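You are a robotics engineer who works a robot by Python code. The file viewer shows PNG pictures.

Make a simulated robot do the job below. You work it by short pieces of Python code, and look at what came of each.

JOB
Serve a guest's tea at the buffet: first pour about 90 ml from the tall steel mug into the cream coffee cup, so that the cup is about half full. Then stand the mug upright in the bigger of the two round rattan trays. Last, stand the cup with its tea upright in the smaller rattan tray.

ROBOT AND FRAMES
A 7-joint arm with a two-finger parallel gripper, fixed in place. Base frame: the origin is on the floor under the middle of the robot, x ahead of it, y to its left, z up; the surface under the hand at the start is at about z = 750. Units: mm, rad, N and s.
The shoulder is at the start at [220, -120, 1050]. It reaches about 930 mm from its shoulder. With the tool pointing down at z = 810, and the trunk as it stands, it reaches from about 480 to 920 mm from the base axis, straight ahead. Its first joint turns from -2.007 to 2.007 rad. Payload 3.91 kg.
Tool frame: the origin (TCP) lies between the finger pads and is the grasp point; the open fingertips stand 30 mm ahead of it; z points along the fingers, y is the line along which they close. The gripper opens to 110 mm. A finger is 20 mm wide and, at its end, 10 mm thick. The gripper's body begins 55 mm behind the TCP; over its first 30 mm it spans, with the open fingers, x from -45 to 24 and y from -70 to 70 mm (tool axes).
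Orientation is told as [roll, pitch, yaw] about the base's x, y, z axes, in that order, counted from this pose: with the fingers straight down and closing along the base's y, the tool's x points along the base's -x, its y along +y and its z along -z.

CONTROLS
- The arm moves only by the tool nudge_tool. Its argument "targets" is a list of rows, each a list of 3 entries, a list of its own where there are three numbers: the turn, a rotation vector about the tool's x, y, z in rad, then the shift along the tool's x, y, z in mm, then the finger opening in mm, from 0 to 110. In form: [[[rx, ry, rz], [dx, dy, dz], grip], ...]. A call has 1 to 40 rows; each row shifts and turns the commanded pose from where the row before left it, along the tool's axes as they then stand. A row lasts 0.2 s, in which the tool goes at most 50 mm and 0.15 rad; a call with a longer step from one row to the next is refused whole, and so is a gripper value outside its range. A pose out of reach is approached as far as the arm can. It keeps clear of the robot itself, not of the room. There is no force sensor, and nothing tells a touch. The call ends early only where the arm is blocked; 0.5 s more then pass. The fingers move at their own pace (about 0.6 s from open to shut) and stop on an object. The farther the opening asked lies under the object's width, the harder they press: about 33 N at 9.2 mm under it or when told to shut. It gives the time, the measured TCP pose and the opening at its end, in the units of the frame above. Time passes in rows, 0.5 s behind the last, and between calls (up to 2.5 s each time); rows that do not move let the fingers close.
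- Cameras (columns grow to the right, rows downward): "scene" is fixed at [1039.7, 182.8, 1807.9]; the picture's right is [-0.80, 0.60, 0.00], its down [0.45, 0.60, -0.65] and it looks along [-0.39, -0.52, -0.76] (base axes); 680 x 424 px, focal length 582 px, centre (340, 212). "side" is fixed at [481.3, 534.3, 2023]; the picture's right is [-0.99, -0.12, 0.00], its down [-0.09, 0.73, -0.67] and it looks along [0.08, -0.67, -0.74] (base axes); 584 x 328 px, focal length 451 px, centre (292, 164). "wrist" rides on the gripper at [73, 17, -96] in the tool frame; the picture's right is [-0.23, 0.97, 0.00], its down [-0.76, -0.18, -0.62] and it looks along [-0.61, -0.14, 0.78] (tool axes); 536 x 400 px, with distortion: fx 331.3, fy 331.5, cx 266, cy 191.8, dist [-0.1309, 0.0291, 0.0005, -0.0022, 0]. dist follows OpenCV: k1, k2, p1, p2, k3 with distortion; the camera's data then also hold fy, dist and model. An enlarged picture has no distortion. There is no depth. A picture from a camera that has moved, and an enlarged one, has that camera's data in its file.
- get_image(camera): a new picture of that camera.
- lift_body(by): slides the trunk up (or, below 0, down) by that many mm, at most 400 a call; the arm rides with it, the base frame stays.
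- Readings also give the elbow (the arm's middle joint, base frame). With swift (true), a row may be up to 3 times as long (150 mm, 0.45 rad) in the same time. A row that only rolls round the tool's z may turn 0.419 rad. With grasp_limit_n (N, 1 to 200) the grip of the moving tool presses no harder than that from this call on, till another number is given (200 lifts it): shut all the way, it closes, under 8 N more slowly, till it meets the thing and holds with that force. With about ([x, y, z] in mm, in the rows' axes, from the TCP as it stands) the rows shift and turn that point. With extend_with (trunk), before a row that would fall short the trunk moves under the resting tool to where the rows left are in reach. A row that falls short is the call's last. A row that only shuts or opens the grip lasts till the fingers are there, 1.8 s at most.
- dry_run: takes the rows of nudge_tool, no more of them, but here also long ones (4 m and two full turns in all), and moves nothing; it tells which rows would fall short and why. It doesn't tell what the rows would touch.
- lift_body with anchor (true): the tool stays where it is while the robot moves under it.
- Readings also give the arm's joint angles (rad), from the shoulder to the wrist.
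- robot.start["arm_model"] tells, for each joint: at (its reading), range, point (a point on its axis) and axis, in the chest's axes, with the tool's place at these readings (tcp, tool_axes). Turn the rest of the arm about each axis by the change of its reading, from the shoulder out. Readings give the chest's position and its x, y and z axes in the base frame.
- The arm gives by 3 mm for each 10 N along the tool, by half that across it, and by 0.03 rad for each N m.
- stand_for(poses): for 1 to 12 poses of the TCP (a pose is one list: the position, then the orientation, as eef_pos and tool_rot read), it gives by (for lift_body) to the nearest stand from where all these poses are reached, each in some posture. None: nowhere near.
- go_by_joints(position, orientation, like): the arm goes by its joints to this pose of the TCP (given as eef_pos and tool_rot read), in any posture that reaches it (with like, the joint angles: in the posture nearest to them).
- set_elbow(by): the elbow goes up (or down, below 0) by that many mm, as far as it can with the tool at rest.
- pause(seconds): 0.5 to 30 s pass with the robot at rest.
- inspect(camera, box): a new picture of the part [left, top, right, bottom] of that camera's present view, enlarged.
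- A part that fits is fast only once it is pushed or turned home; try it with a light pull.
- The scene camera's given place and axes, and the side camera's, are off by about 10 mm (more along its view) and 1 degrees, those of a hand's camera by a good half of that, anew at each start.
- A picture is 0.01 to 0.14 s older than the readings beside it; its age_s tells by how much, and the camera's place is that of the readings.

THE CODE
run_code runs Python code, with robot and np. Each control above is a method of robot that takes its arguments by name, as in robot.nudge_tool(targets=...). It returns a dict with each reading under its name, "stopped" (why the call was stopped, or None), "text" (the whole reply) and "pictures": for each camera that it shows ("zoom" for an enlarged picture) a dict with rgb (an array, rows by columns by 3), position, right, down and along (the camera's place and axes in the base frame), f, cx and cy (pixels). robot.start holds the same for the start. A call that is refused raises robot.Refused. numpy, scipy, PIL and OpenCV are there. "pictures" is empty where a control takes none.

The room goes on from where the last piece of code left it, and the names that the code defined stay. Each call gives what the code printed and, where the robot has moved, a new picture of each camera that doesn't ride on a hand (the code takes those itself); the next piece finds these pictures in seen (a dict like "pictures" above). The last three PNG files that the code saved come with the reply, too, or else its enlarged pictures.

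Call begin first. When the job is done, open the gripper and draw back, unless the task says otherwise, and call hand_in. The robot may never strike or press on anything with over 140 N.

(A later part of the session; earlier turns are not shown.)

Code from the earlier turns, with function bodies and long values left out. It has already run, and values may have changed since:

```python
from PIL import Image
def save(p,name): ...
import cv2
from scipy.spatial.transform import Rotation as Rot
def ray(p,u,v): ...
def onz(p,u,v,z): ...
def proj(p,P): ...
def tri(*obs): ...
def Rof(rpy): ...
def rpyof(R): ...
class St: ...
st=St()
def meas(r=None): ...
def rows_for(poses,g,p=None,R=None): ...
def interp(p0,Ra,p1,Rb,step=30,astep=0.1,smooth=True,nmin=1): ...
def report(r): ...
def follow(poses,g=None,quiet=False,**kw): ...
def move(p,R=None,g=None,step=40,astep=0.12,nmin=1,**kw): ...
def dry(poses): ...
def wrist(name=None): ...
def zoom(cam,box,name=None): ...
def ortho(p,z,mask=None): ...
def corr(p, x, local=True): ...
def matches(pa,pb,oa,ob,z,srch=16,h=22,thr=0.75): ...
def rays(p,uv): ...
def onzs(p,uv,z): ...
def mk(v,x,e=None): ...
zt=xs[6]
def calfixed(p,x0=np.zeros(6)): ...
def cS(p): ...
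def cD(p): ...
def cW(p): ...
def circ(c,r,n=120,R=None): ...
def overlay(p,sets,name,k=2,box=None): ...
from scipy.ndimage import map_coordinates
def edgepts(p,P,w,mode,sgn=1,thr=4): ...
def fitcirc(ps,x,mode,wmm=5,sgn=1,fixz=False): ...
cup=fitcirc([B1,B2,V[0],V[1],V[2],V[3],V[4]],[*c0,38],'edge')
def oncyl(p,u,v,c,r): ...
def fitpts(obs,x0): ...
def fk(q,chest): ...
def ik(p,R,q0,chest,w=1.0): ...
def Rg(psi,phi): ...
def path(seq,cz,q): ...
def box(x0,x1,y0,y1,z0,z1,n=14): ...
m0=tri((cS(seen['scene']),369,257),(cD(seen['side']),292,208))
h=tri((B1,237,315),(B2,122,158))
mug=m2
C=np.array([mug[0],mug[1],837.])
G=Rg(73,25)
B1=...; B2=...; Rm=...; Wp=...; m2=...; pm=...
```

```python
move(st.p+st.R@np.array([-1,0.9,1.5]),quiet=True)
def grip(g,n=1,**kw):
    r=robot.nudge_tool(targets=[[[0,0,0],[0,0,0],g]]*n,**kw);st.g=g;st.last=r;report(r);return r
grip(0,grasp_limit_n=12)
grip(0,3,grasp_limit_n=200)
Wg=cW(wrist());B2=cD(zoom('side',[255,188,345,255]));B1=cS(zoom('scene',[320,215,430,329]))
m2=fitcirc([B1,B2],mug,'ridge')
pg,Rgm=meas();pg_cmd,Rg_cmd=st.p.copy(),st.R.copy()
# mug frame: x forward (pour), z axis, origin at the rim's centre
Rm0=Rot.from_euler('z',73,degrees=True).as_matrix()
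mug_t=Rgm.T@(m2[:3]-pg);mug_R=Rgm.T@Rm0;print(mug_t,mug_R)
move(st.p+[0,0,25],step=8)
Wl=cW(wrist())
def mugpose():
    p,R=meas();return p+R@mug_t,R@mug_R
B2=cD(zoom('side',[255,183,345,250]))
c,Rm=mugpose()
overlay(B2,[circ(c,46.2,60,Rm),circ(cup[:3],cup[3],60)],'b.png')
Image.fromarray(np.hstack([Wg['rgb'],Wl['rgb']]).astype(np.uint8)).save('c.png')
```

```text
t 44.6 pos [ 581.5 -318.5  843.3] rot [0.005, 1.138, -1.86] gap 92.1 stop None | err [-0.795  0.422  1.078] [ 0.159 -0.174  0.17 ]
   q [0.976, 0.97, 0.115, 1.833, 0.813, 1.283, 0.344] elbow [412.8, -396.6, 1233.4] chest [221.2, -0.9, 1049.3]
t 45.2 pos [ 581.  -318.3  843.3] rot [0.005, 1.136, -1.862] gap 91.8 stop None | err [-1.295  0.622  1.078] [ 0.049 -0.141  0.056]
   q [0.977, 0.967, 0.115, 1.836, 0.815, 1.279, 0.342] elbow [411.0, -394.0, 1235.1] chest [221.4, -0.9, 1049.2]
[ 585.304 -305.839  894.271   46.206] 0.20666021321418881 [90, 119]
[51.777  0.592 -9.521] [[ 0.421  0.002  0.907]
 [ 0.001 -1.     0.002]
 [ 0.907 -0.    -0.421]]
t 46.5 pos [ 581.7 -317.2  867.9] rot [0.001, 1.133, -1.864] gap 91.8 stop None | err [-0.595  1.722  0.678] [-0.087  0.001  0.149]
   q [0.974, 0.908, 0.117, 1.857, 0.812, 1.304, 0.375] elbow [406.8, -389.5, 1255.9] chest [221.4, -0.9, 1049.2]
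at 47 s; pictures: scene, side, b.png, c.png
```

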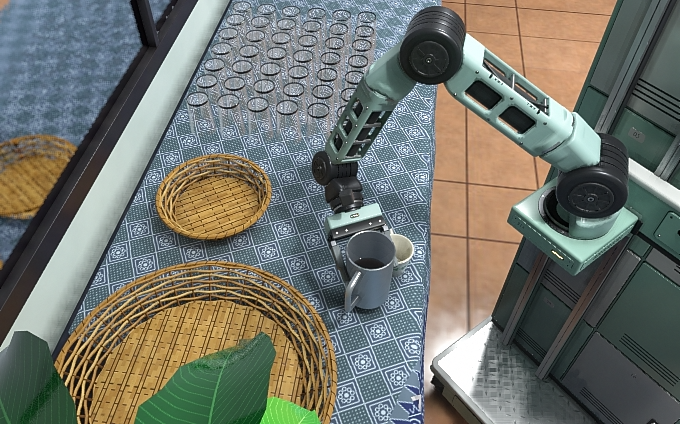

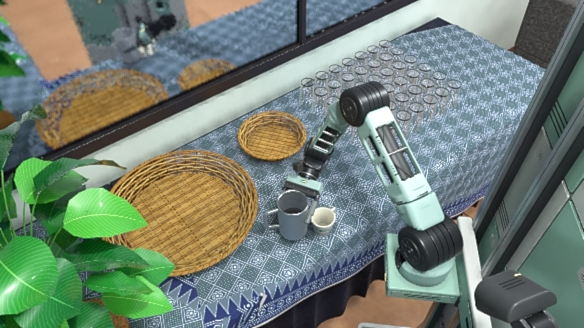

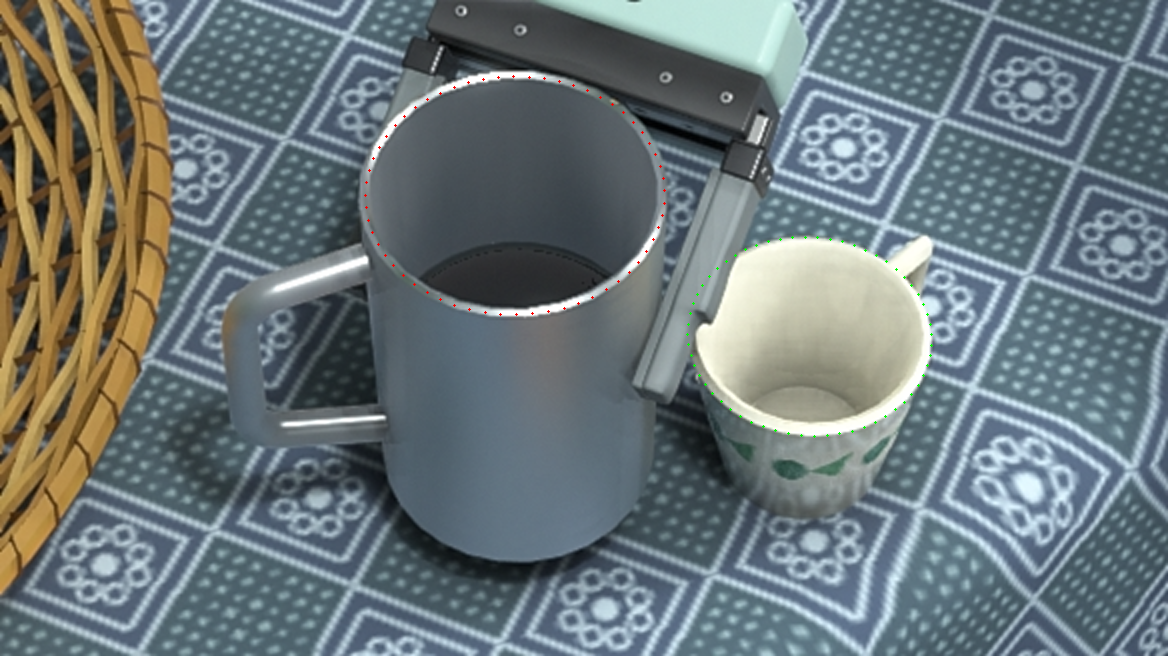

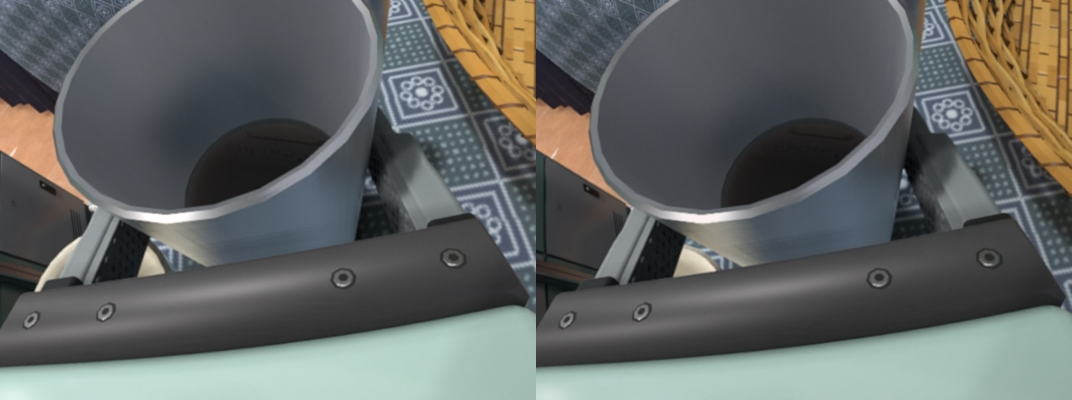

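```python
from scipy.optimize import brentq
def Vret(th,r=44.8,D=134):
    x=np.linspace(-r,r,2001);h=np.clip(D-(r-x)*np.tan(np.radians(th)),0,None)
    return np.trapezoid(2*np.sqrt(np.clip(r*r-x*x,0,None))*h,x)/1000 if hasattr(np,'trapezoid') else np.trapz(2*np.sqrt(np.clip(r*r-x*x,0,None))*h,x)/1000
for D in (130,134,137):
    V0=np.pi*44.8**2*(D-87.6)/1000
    print(D,round(V0),[round(brentq(lambda t:Vret(t,D=D)-(V0-v),30,89),1) for v in (0,20,45,70,90,110)])
def Vcup(z,z0=761,r0=22.3,r1=37,z1=824):
    r=r0+(r1-r0)*(z-z0)/(z1-z0);return np.pi/3*(z-z0)*(r0*r0+r0*r+r*r)/1000
print([(z,round(Vcup(z))) for z in (770,780,790,795,800,802,805,810,824)])
ALPHA=90
def tool_for_mug(c,Rm):
    R=Rm@mug_R.T;return c-R@mug_t,R
def pourpose(th,Lf,h,lat=0):
    Rm=Rot.from_euler('z',ALPHA,degrees=True).as_matrix()@Rot.from_euler('y',th,degrees=True).as_matrix()
    a=np.radians(ALPHA);L=np.array([cup[0]+Lf*np.cos(a)-lat*np.sin(a),cup[1]+Lf*np.sin(a)+lat*np.cos(a),824+h])
    return tool_for_mug(L-Rm[:,0]*47.3,Rm)
seq=[(st.p+[0,0,75],st.R),pourpose(0,-60,165),pourpose(45,-50,65)]
dry(seq+[pourpose(57,-14,30),pourpose(72,-12,25)])
move(*seq[0],step=18,quiet=True);move(*seq[1],step=18,astep=0.05,quiet=True)
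move(*seq[2],step=15,astep=0.05)
robot.pause(seconds=1)
Wl=cW(wrist())
def look(n1='a.png',n2='b.png',b1=[320,170,450,290],b2=[275,165,375,245],k=2):
    global B1,B2
    B1=cS(zoom('scene',b1));B2=cD(zoom('side',b2));c,Rm=mugpose()
    for p,n in ((B1,n1),(B2,n2)): overlay(p,[circ(c,46.2,40,Rm),circ(cup[:3],cup[3],40)],n,k=k)
look()
Image.fromarray(np.hstack([Wg['rgb'],Wl['rgb']]).astype(np.uint8)).save('c.png')
```

```text
130 267 [64.5, 65.8, 67.5, 69.3, 70.7, 72.2]
134 293 [64.1, 65.3, 66.9, 68.5, 69.9, 71.3]
137 311 [63.8, 65.0, 66.5, 68.1, 69.4, 70.7]
[(770, 15), (780, 36), (790, 60), (795, 74), (800, 89), (802, 95), (805, 105), (810, 123), (824, 178)]
every row is in reach
t 57.0 pos [ 491.1 -457.9  897.7] rot [-0.002, 0.353, -1.57] gap 91.8 stop None | err [-1.311  0.911  1.98 ] [ 0.137  0.154 -0.039]
   q [0.942, 0.628, -0.056, 1.866, 0.271, 0.965, 0.387] elbow [366.2, -327.9, 1338.3] chest [220.4, -1.1, 1050.0]
at 58 s; pictures: scene, side, a.png, b.png, c.png
```

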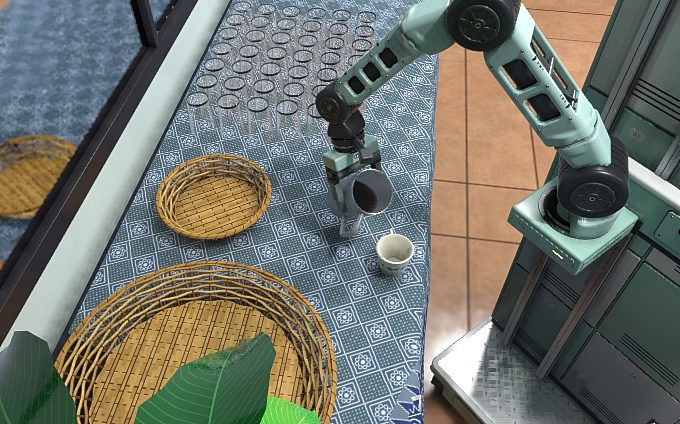

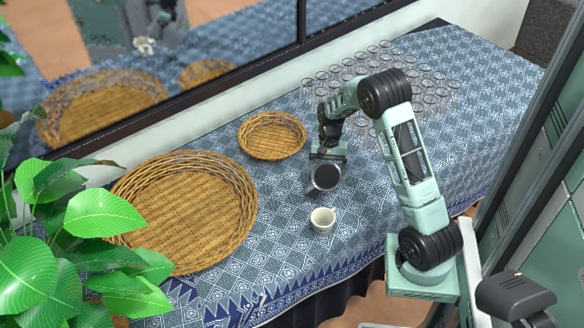

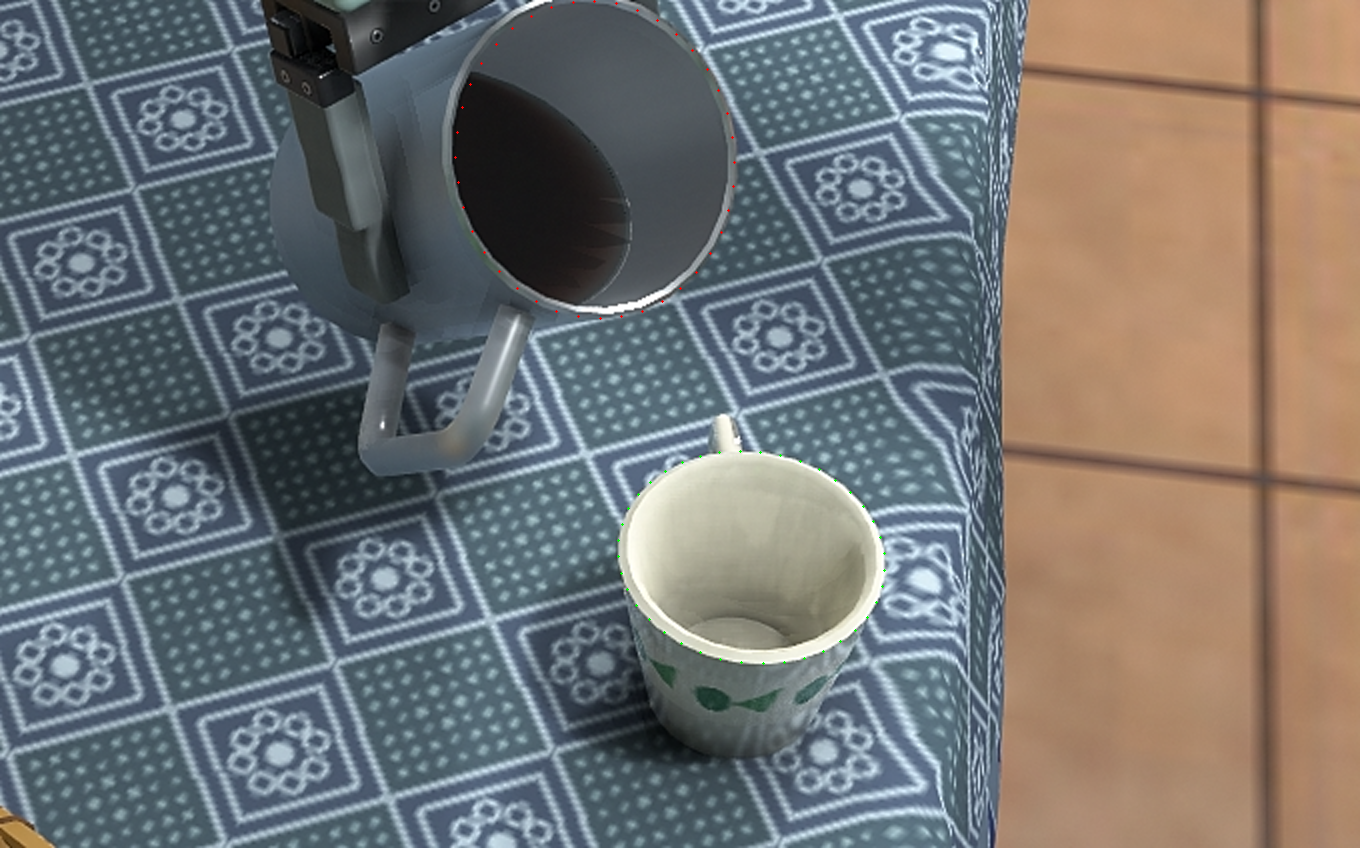

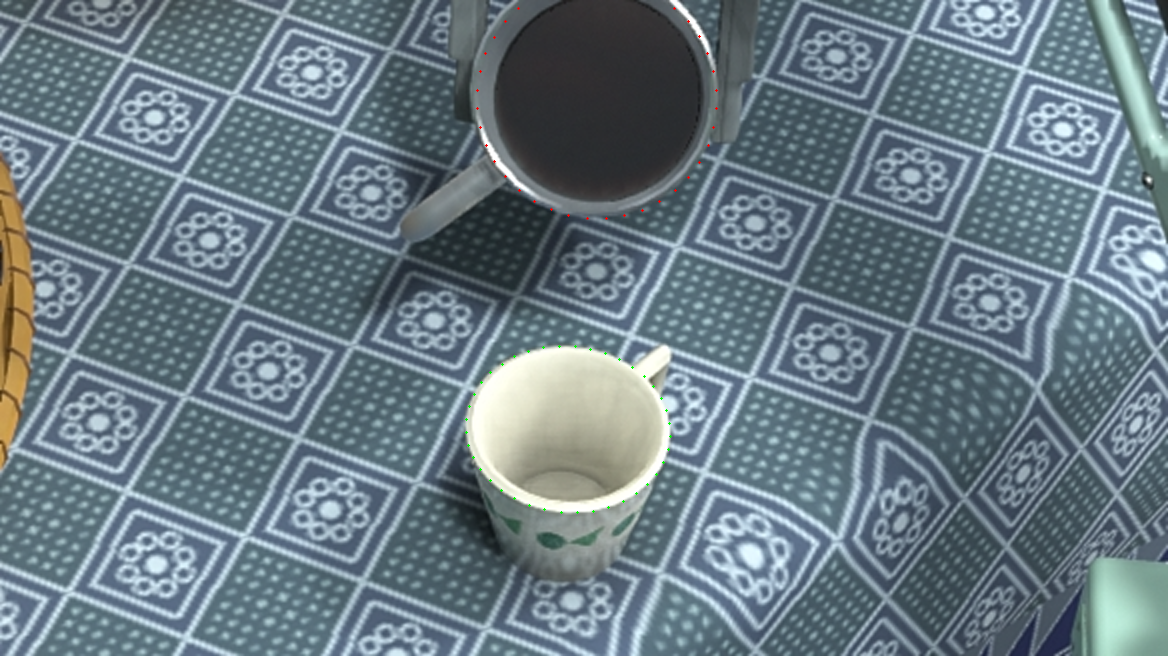

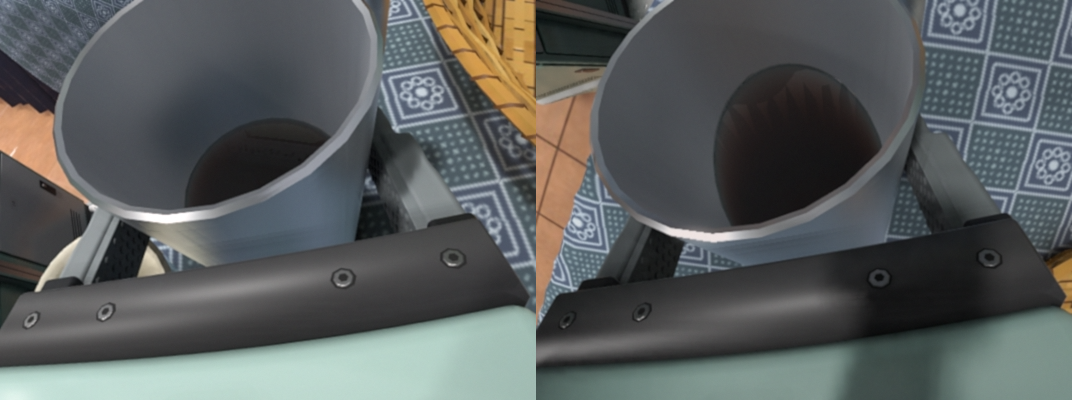

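```python
mug_t0,mug_R0=mug_t.copy(),mug_R.copy()
piv=mug_t0-mug_R0[:,2]*57.5
def inhand(b,dz=0):
    Q=Rot.from_euler('y',b,degrees=True).as_matrix();return piv+Q@(mug_t0-piv)+[0,0,dz],Q@mug_R0
def toolcam(w):
    p,R=w['tcp'];q=dict(w);q['position']=R.T@(w['position']-p)
    for k in('right','down','along'): q[k]=R.T@w[k]
    return q
def rimscore(w,c,Rm):
    g=cv2.GaussianBlur(np.asarray(w['rgb']).astype(np.float32).mean(2),(0,0),1.0)
    gm=np.hypot(*np.gradient(g));gm=np.minimum(gm,6)**0.7;s=0
    for r in (44.9,47.2):
        uv=proj(w,circ(c,r,240,Rm));ok=(uv[:,1]>3)&(uv[:,0]>3)&(uv[:,0]<532)
        s+=map_coordinates(gm,[uv[ok,1],uv[ok,0]],order=1).mean()
    return s
def fit_inhand(w,show=None):
    tc=toolcam(w);best=[]
    for b in np.arange(-14,14.1,0.25):
        for dz in np.arange(-3,3.1,0.5):
            for dy in (-1,-.5,0,.5):
                c,Rm=inhand(b,dz);best.append((rimscore(tc,c+[0,dy,0],Rm),b,dz,dy))
    s,b,dz,dy=max(best);print('inhand',round(s,2),b,dz,dy)
    if show:
        c,Rm=inhand(b,dz);overlay(tc,[circ(c+[0,dy,0],44.9,80,Rm),circ(c+[0,dy,0],47.2,80,Rm)],show)
    return b,dz,dy
fit_inhand(Wg);fit_inhand(Wl)
robot.pause(seconds=5)
Wl2=cW(wrist());fit_inhand(Wl2,'c.png')
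print(np.abs(Wl2['rgb'].astype(float)-Wl['rgb']).mean())
Image.fromarray(np.hstack([Wl['rgb'],Wl2['rgb']]).astype(np.uint8)).save('b.png')
```

```text
inhand 6.43 0.5 0.5 0
inhand 5.22 5.5 2.5 0.5
inhand 5.28 6.0 3.0 0.5
8.284527363184079
at 63 s; pictures: scene, side, c.png, b.png
```

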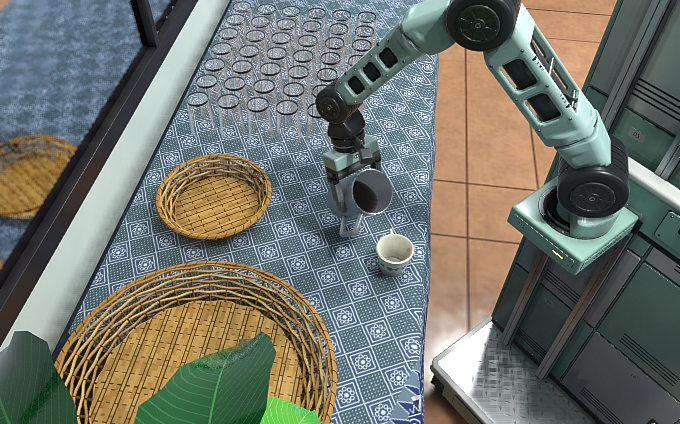

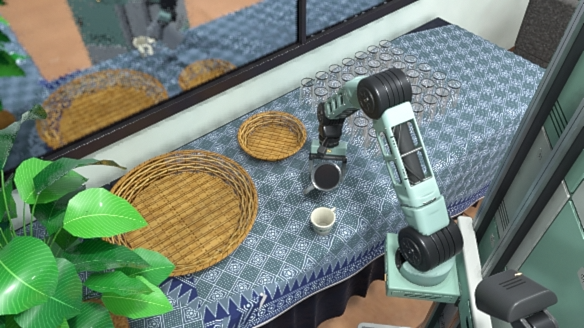

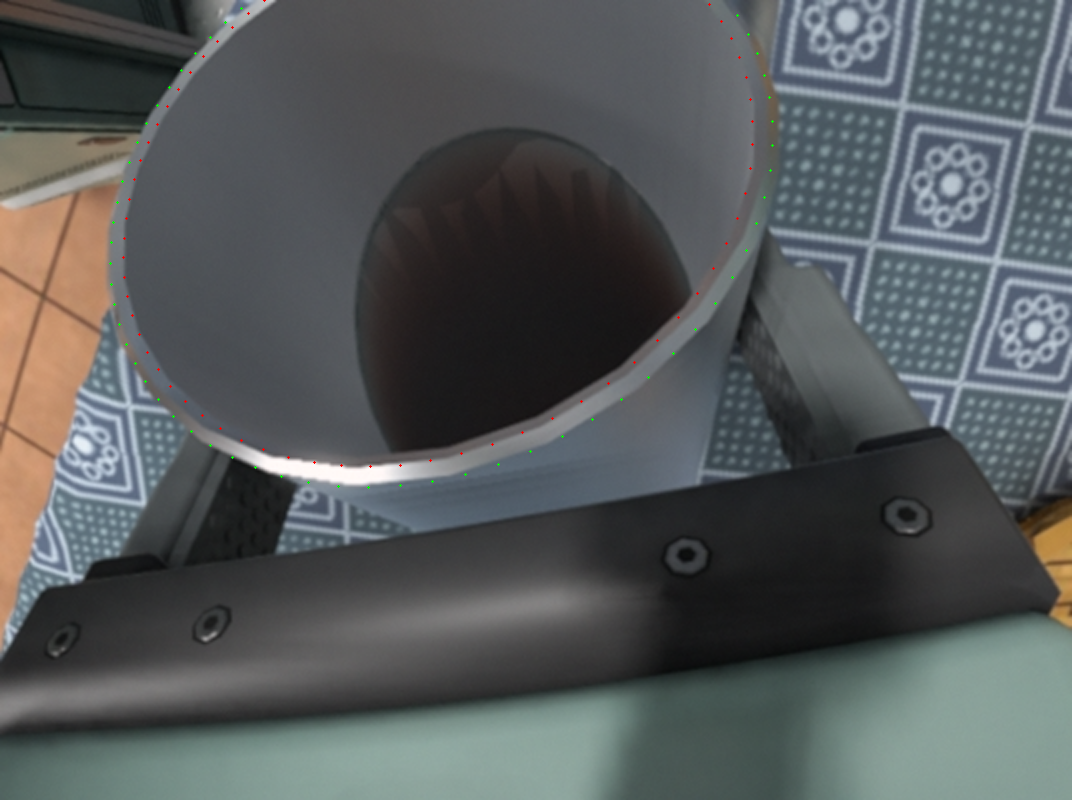

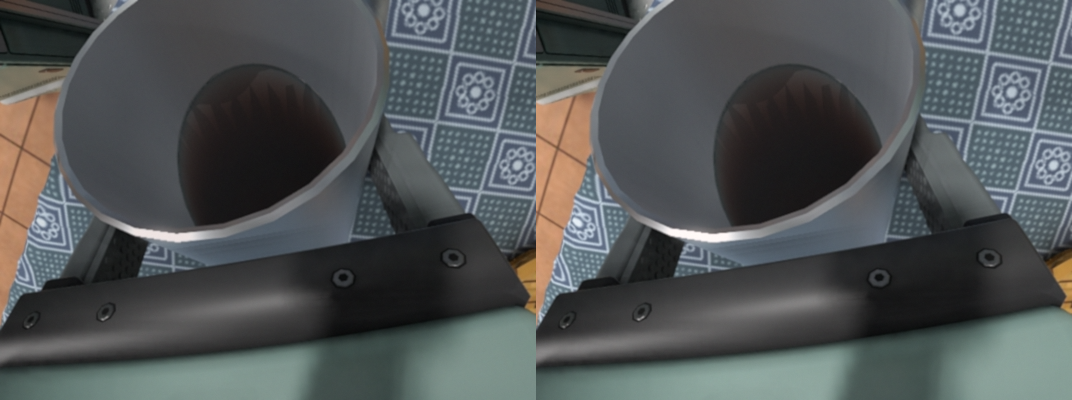

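```python
from scipy.optimize import minimize
def fitmug(ims,w,x0):
    p,R=meas();tc=toolcam(w)
    G_=[cv2.GaussianBlur(np.asarray(i['rgb']).astype(np.float32).mean(2),(0,0),0.8) for i in ims]
    G_=[np.minimum(np.hypot(*np.gradient(g)),12)**0.7 for g in G_]
    gw=cv2.GaussianBlur(np.asarray(w['rgb']).astype(np.float32).mean(2),(0,0),1.2);gw=np.minimum(np.hypot(*np.gradient(gw)),6)**0.7
    def pose(x):
        Q=Rot.from_euler('y',x[0],degrees=True).as_matrix();return piv+Q@(mug_t0-piv)+x[1:4],Q@mug_R0
    def sc(x):
        c,Rm=pose(x);s=0
        for cam,g,cc,RR in [(i,g,p+R@c,R@Rm) for i,g in zip(ims,G_)]+[(tc,gw,c,Rm)]:
            for r in (44.8,47.3):
                uv=proj(cam,circ(cc,r,160,RR));ok=(uv[:,1]>3)&(uv[:,0]>3)&(uv[:,0]<g.shape[1]-3)&(uv[:,1]<g.shape[0]-3)
                s+=map_coordinates(g,[uv[ok,1],uv[ok,0]],order=1).mean()
        return -s+0.02*np.sum(x[1:]**2)
    best=min((minimize(sc,np.array([b,0,0,dz]),method='Nelder-Mead',options=dict(initial_simplex=np.array([b,0,0,dz])+np.r_[np.zeros((1,4)),np.eye(4)*.7],xatol=.03,fatol=1e-3)) for b in np.arange(x0-3,x0+3.1,1) for dz in (0,1.5)),key=lambda s:s.fun)
    c,Rm=pose(best.x);ax=(R@Rm)[:,2];lip=p+R@c+(R@Rm)[:,0]*47.3
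    print('fit',best.x,round(best.fun,2),'tilt',np.degrees(np.arccos(ax[2])).round(2),'lip-cup',lip-[cup[0],cup[1],824])
    return best.x,c,Rm
B1=cS(zoom('scene',[320,155,450,285]));B2=cD(zoom('side',[280,155,370,240]))
xh,mug_t,mug_R=fitmug([B1,B2],Wl2,4)
move(*pourpose(55,-20,34),step=10,astep=0.035)
robot.pause(seconds=1)
B1=cS(zoom('scene',[340,185,440,285]));B2=cD(zoom('side',[285,170,360,240]));Wl=cW(wrist())
xh,mug_t,mug_R=fitmug([B1,B2],Wl,xh[0])
c,Rm=mugpose()
for p,n in ((B1,'a'),(B2,'b'),(Wl,'c')): overlay(p,[circ(c,46.1,40,Rm),circ(cup[:3],cup[3],40)],n+'.png')
```

```text
fit [5.289 1.129 1.282 1.868] -24.72 tilt 39.57 lip-cup [  0.016 -48.364  72.599]
t 65.8 pos [ 490.4 -426.   881.6] rot [-0.001, 0.088, -1.571] gap 91.7 stop None | err [-0.728  0.381  1.389] [ 0.242  0.081 -0.137]
   q [0.78, 0.522, -0.117, 2.112, 0.204, 0.59, 0.513] elbow [377.0, -281.7, 1362.5] chest [220.5, -0.9, 1050.0]
fit [5.784 2.615 0.828 0.783] -22.6 tilt 54.26 lip-cup [ -1.029 -18.1    37.564]
at 67 s; pictures: scene, side, a.png, b.png, c.png
```

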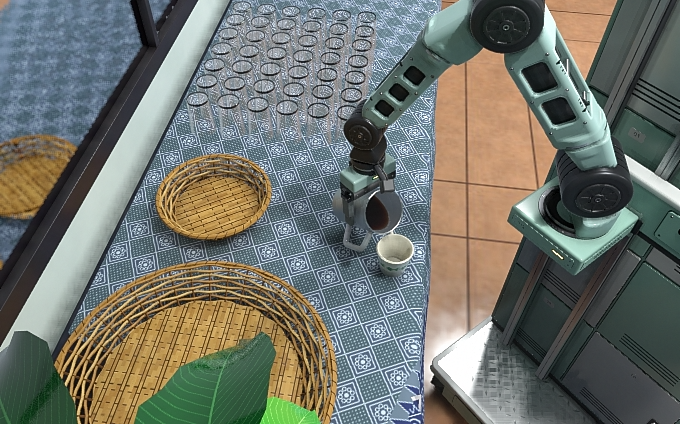

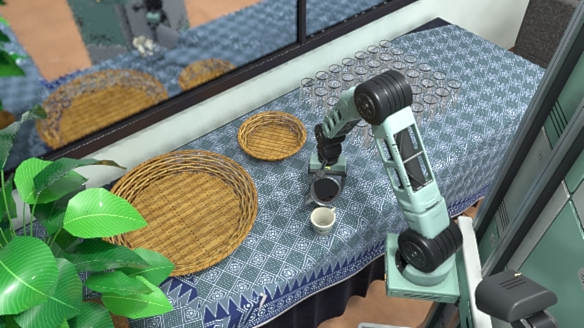

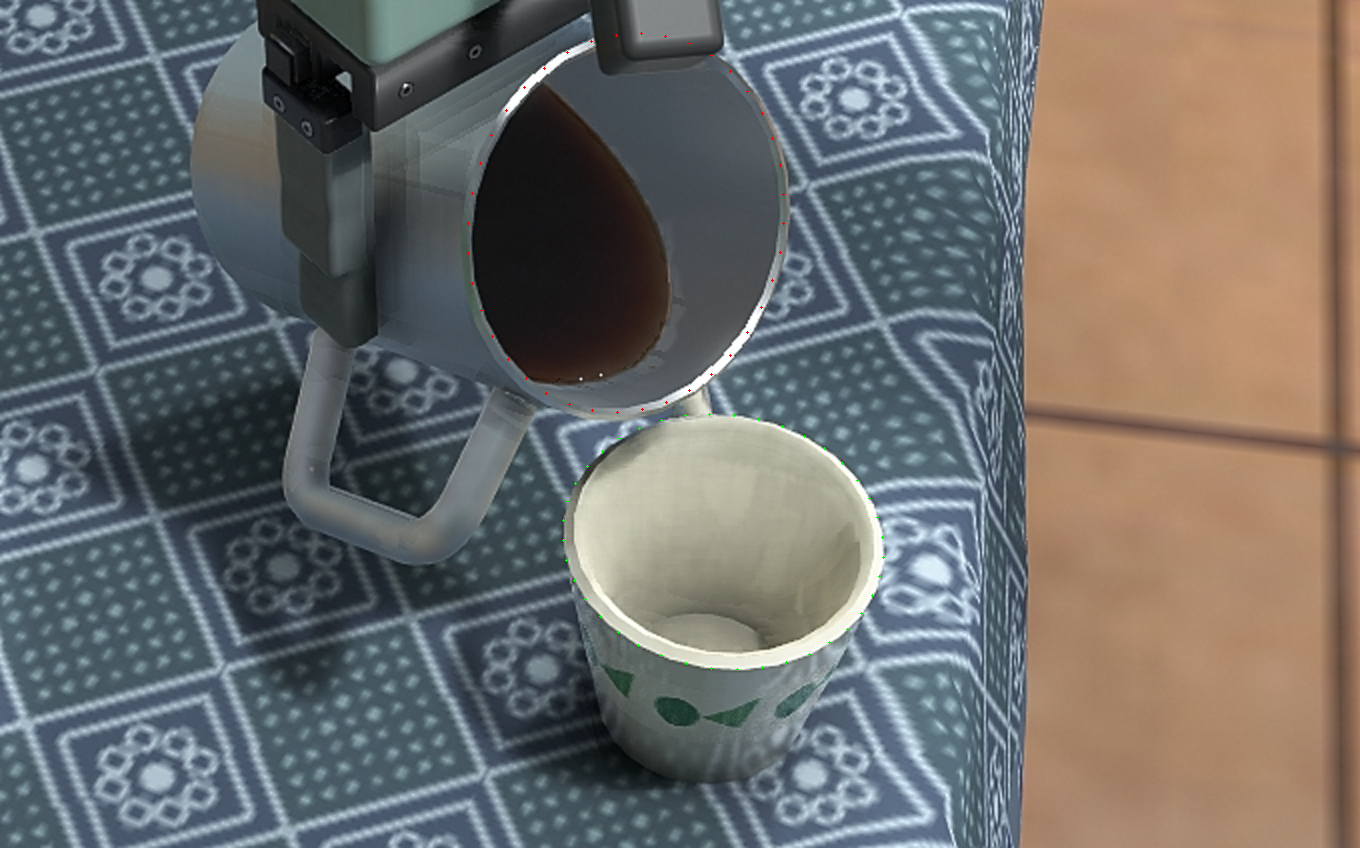

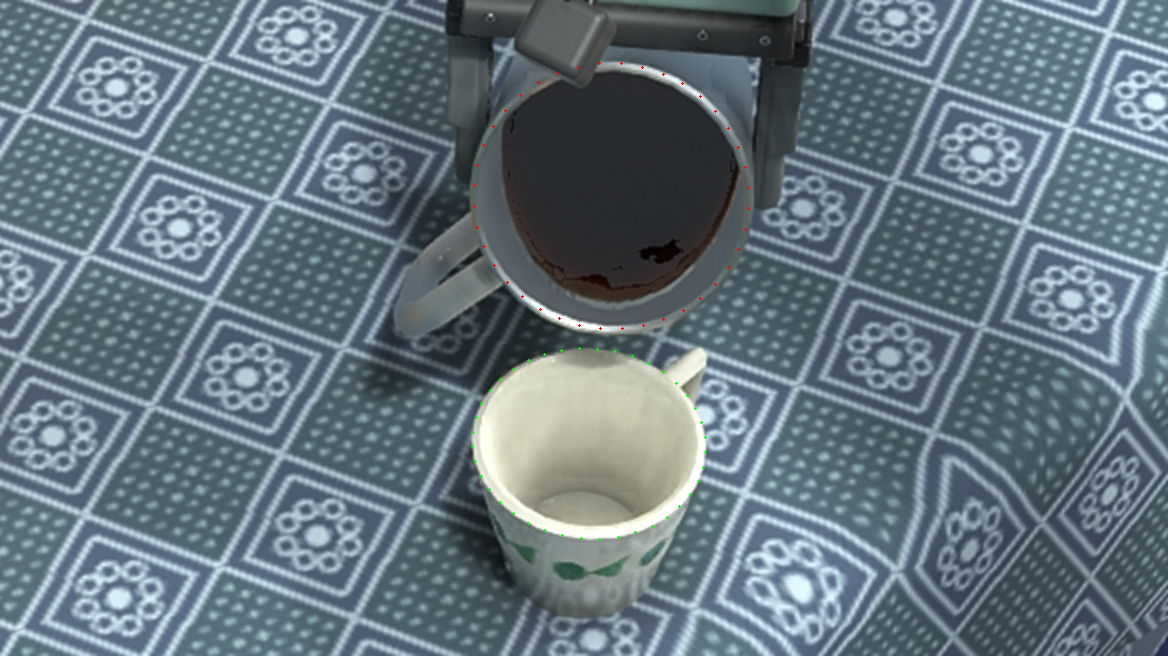

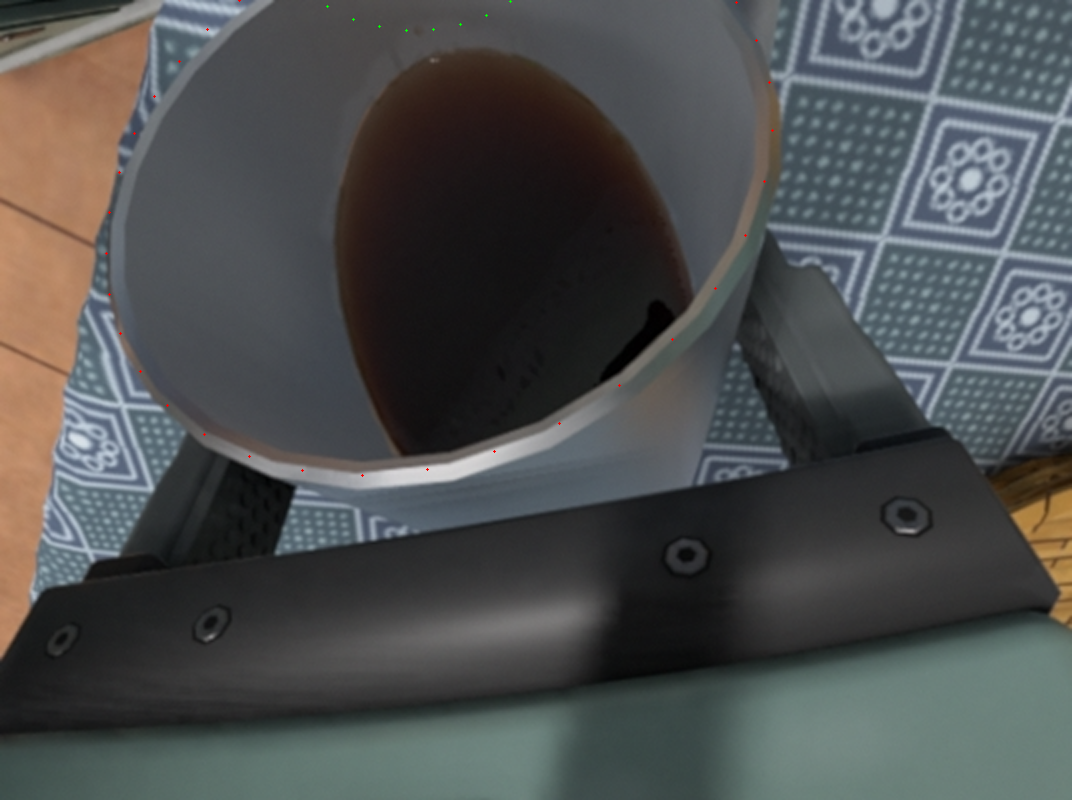

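```python
def look2(tag=None):
    global B1,B2
    B1=cS(zoom('scene',[355,205,425,280]));B2=cD(zoom('side',[295,182,350,236]))
    a=np.asarray(B1['rgb'])[:,130:550];b=cv2.resize(np.asarray(B2['rgb'])[:,120:464],None,fx=424/328,fy=424/328,interpolation=cv2.INTER_CUBIC)
    return np.hstack([a,b[:424]]).astype(np.uint8)
move(*pourpose(60,-12,28),step=6,astep=0.02)
robot.pause(seconds=0.5)
i1=look2()
move(*pourpose(63,-11,26),step=6,astep=0.01)
robot.pause(seconds=0.5)
i2=look2()
Image.fromarray(np.vstack([i1,i2])).save('a.png')
c,Rm=mugpose();print('tilt',np.degrees(np.arccos(Rm[2,2])),c+Rm[:,0]*47.3-[cup[0],cup[1],824])
```

```text
t 69.0 pos [ 490.4 -419.5  881.5] rot [-0.002, -0.012, -1.571] gap 91.7 stop None | err [-1.186 -1.99   1.779] [ 0.008  0.127 -0.145]
   q [0.684, 0.489, -0.171, 2.183, 0.155, 0.473, 0.597] elbow [379.8, -259.2, 1370.5] chest [220.4, -0.9, 1050.0]
t 71.6 pos [ 490.2 -415.   881.2] rot [0.0, -0.065, -1.571] gap 91.7 stop None | err [-1.386 -0.044 -0.435] [-0.029  0.005 -0.144]
   q [0.63, 0.475, -0.208, 2.217, 0.127, 0.414, 0.642] elbow [383.8, -251.6, 1375.1] chest [220.5, -0.9, 1050.0]
tilt 63.02900193853604 [ -1.203 -11.064  25.528]
at 73 s; pictures: scene, side, a.png
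```

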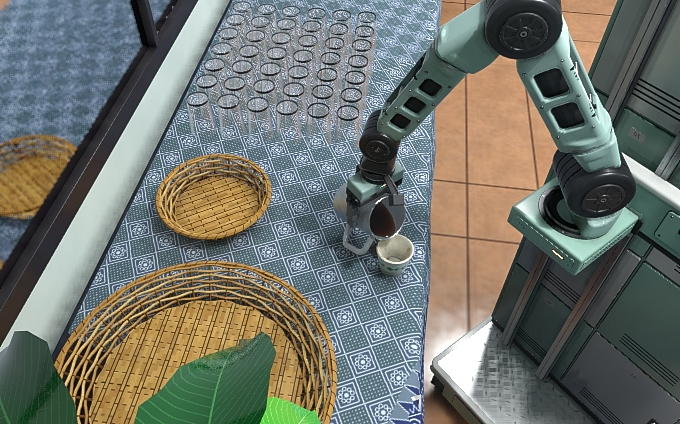

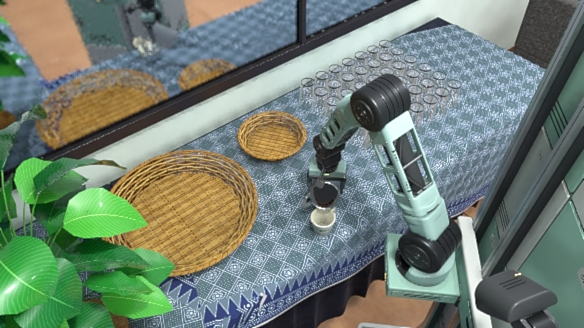

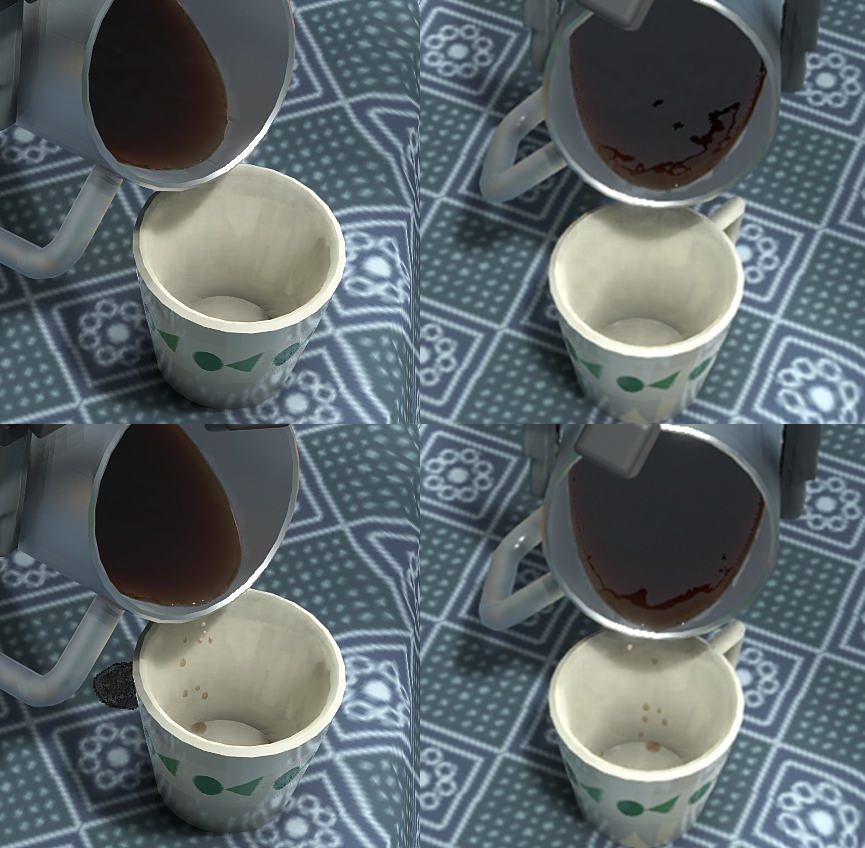

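```python
follow(interp(st.p,st.R,*pourpose(57,-13,33),step=20,astep=0.04,smooth=False))
robot.pause(seconds=1)
i1=look2();Image.fromarray(i1).save('a.png')
B1=cS(zoom('scene',[350,225,410,275],'b.png'))
```

```text
t 76.8 pos [ 491.7 -420.2  882.8] rot [-0.004, 0.038, -1.568] gap 91.7 stop None | err [ 0.114 -0.343  2.068] [-0.128  0.248  0.038]
   q [0.724, 0.501, -0.145, 2.152, 0.18, 0.529, 0.56] elbow [377.0, -268.7, 1365.2] chest [220.5, -0.9, 1050.0]
at 79 s; pictures: scene, side, a.png, b.png
```

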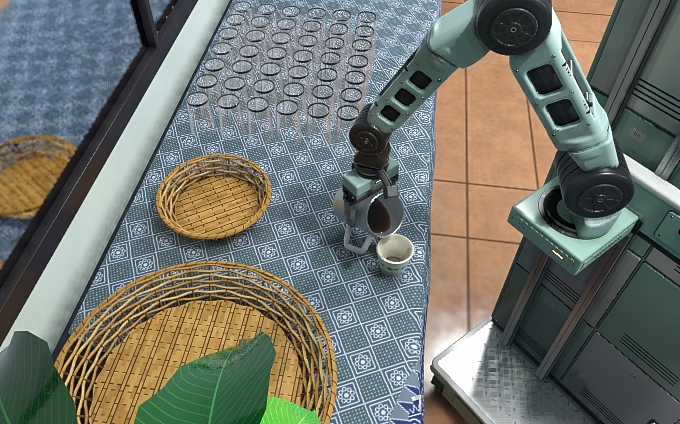

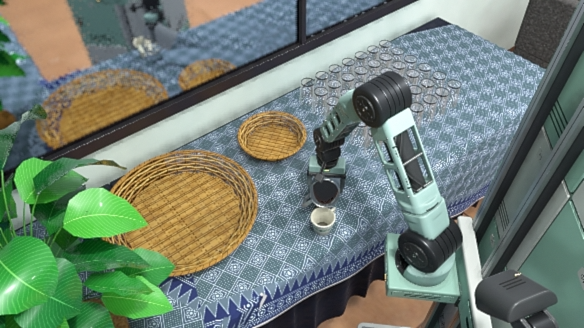

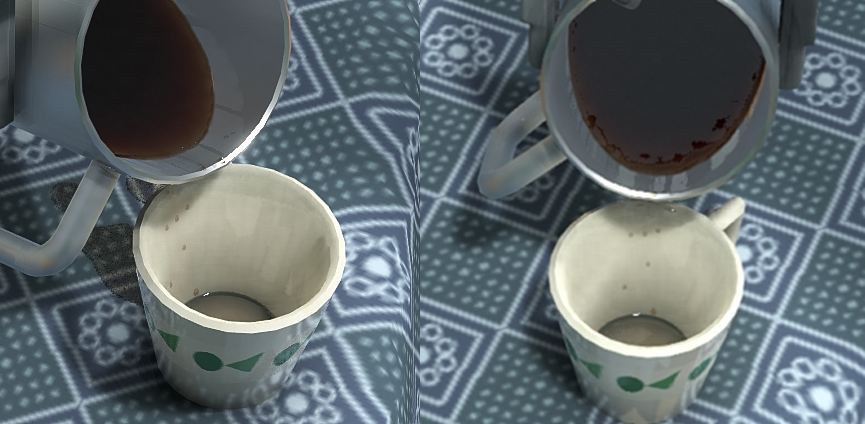

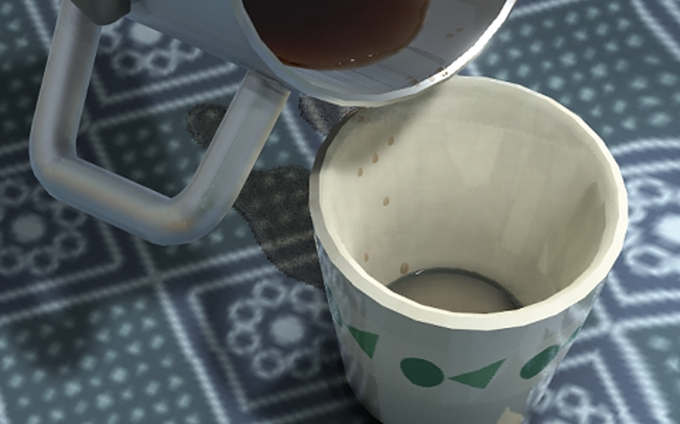

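```python
for u,v in ((270,220),(240,200),(300,170),(310,280),(205,120),(320,110)): print((u,v),onz(B1,u,v,zt)[:2]-cup[:2])
Bx=cS(zoom('scene',[355,205,425,280]));print('first spot',onz(Bx,245,261,zt)[:2]-cup[:2],onz(Bx,225,261,zt)[:2]-cup[:2])
def oncup(p,u,v):
    o,d=ray(p,u,v);f=lambda z:np.linalg.norm((o+d*(z-o[2])/d[2])[:2]-cup[:2])-(22.3+(z-761)*14.7/63)
    zs=np.arange(824,750,-.1);vals=np.array([f(z) for z in zs]);i=np.argmax((vals[1:]>0)&(vals[:-1]<=0));z=zs[i];return o+d*(z-o[2])/d[2]-[cup[0],cup[1],0]
for u,v in ((360,172),(375,158),(391,141),(386,201),(404,268),(440,268),(490,281)): print((u,v),oncup(B1,u,v))
move(*pourpose(35,-90,110),step=12,astep=0.04)
B1=cS(zoom('scene',[340,215,420,280],'a.png'));B2=cD(zoom('side',[295,185,355,236],'b.png'))
```

```text
(270, 220) [  7.845 -61.699]
(240, 200) [ 10.011 -71.62 ]
(300, 170) [ -9.197 -69.797]
(310, 280) [ 11.944 -40.193]
(205, 120) [  0.472 -98.226]
(320, 110) [-26.567 -82.286]
first spot [  5.623 -59.252] [ 11.991 -64.019]
(360, 172) [  6.17  -32.041 805.5  ]
(375, 158) [  0.592 -32.806 806.2  ]
(391, 141) [ -4.711 -33.06  808.9  ]
(386, 201) [ -1.453 -29.12  790.4  ]
(404, 268) [ -4.637 -22.868 765.7  ]
(440, 268) [-13.412 -18.42  763.4  ]
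(490, 281) [-21.385  -7.664 762.9  ]
t 85.9 pos [ 492.  -500.3  929.1] rot [-0.001, 0.427, -1.569] gap 91.7 stop None | err [ 0.414 -0.149  1.885] [0.16  0.12  0.012]
   q [0.986, 0.674, -0.08, 1.67, 0.272, 1.19, 0.358] elbow [364.3, -345.0, 1327.0] chest [220.4, -1.2, 1050.0]
at 86 s; pictures: scene, side, a.png, b.png
```

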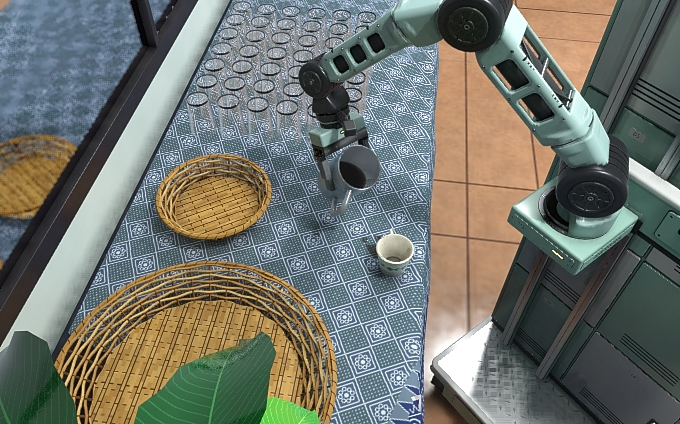

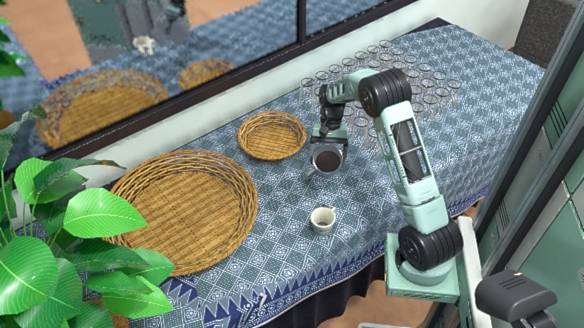

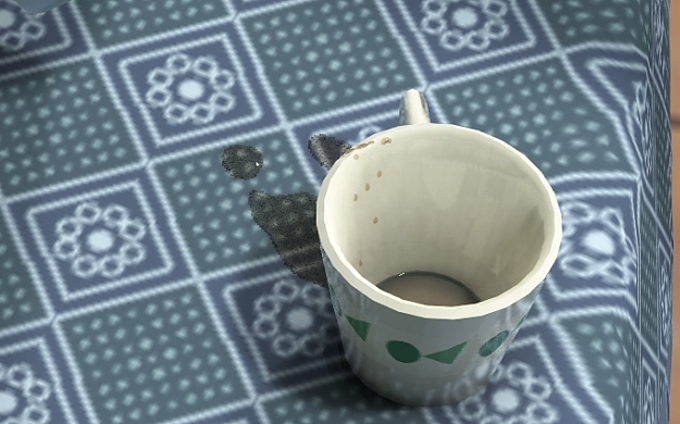

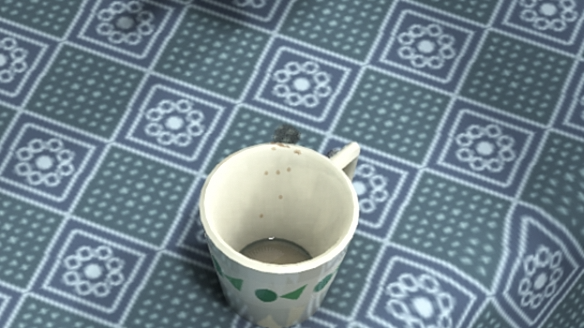

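```python
def tnow(r): return r.get('time'),r['text'][:60]
r=follow([pourpose(36,-90,110)],quiet=True);print(r['time'])
r=follow([pourpose(37,-90,110)],quiet=True);print(r['time'],np.degrees(np.arccos(mugpose()[1][2,2])))
r=follow([pourpose(38,-90,110),pourpose(39,-90,110),pourpose(40,-90,110)],quiet=True);print(r['time'],np.degrees(np.arccos(mugpose()[1][2,2])))
r=robot.inspect(camera='side',box=[295,182,350,236]);print(r.keys(),r['text'][:200])
r=robot.inspect(camera='scene',box=[355,205,425,280]);print(r.get('time'))
r=follow([pourpose(41,-90,110)],quiet=True);print(r['time'])
def hh(th,Lf,cl=6): t=np.radians(th);return (cl+(40+Lf)*np.cos(t))/np.sin(t)
def PP(th,Lf,cl=6): return pourpose(th,Lf,hh(th,Lf,cl),lat=-1.0)
# clearance of the mug's handle from the cup's rim
def hclear(th,Lf):
    p,R=PP(th,Lf);c=p+R@mug_t;Rm=R@mug_R;a=np.radians(-49.6)
    rz=np.array([[47,-13],[86,-28],[88,-90],[47,-105]]);pts=np.vstack([np.linspace(rz[i],rz[i+1],20) for i in range(3)])
    P=np.c_[pts[:,0]*np.cos(a),pts[:,0]*np.sin(a),pts[:,1]]@Rm.T+c
    return round(np.linalg.norm(P[:,None]-circ([*cup[:2],823],39)[None],axis=2).min()-7,1)
print([(t,L,round(hh(t,L),1),hclear(t,L)) for t,L in ((50,10),(58,10),(63,8),(67,0),(72,0),(75,0))])
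move(*pourpose(52,-10,55),step=10,astep=0.03,quiet=True)
move(*PP(58,10),step=6,astep=0.015)
robot.pause(seconds=2)
B1=cS(zoom('scene',[345,185,435,280]));B2=cD(zoom('side',[290,170,355,238]));Wl=cW(wrist())
xh2,t2,R2=fitmug([B1,B2],Wl,xh[0])
def waterline(c,Rm,head):
    zl=(c+Rm[:,0]*44.8)[2]+head;P=circ(c,44.8,90,Rm);t=(zl-P[:,2])/Rm[2,2];P=P+t[:,None]*Rm[:,2];return P[(t<0)&(t>-130)]
c,Rm=mugpose()
for p,n in ((B1,'a'),(B2,'b'),(Wl,'c')): overlay(p,[circ(c,46.1,40,Rm),circ(cup[:3],cup[3],40),waterline(c,Rm,-6)],n+'.png')
```

```text
86.5
87.1 37.18835506258367
88.0 39.881594427782446
dict_keys(['stopped', 'text', '6.07 times; it has an f, cx and cy of its own', 'pictures']) 6.07 times; it has an f, cx and cy of its own
None
88.7
[(50, 10, np.float64(49.8), np.float64(26.9)), (58, 10, np.float64(38.3), np.float64(25.2)), (63, 8, np.float64(31.2), np.float64(21.8)), (67, 0, np.float64(23.5), np.float64(19.1)), (72, 0, np.float64(19.3), np.float64(17.5)), (75, 0, np.float64(16.9), np.float64(16.6))]
t 94.5 pos [ 491.3 -396.1  888.5] rot [0.002, 0.021, -1.57] gap 91.7 stop None | err [-1.286  0.331  1.112] [-0.101 -0.098 -0.089]
   q [0.67, 0.454, -0.157, 2.218, 0.176, 0.496, 0.604] elbow [374.1, -247.9, 1377.8] chest [220.4, -0.8, 1050.0]
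fit [5.699 1.831 1.03  1.762] -21.21 tilt 58.19 lip-cup [ 0.08   9.507 38.194]
at 97 s; pictures: scene, side, a.png, b.png, c.png
```

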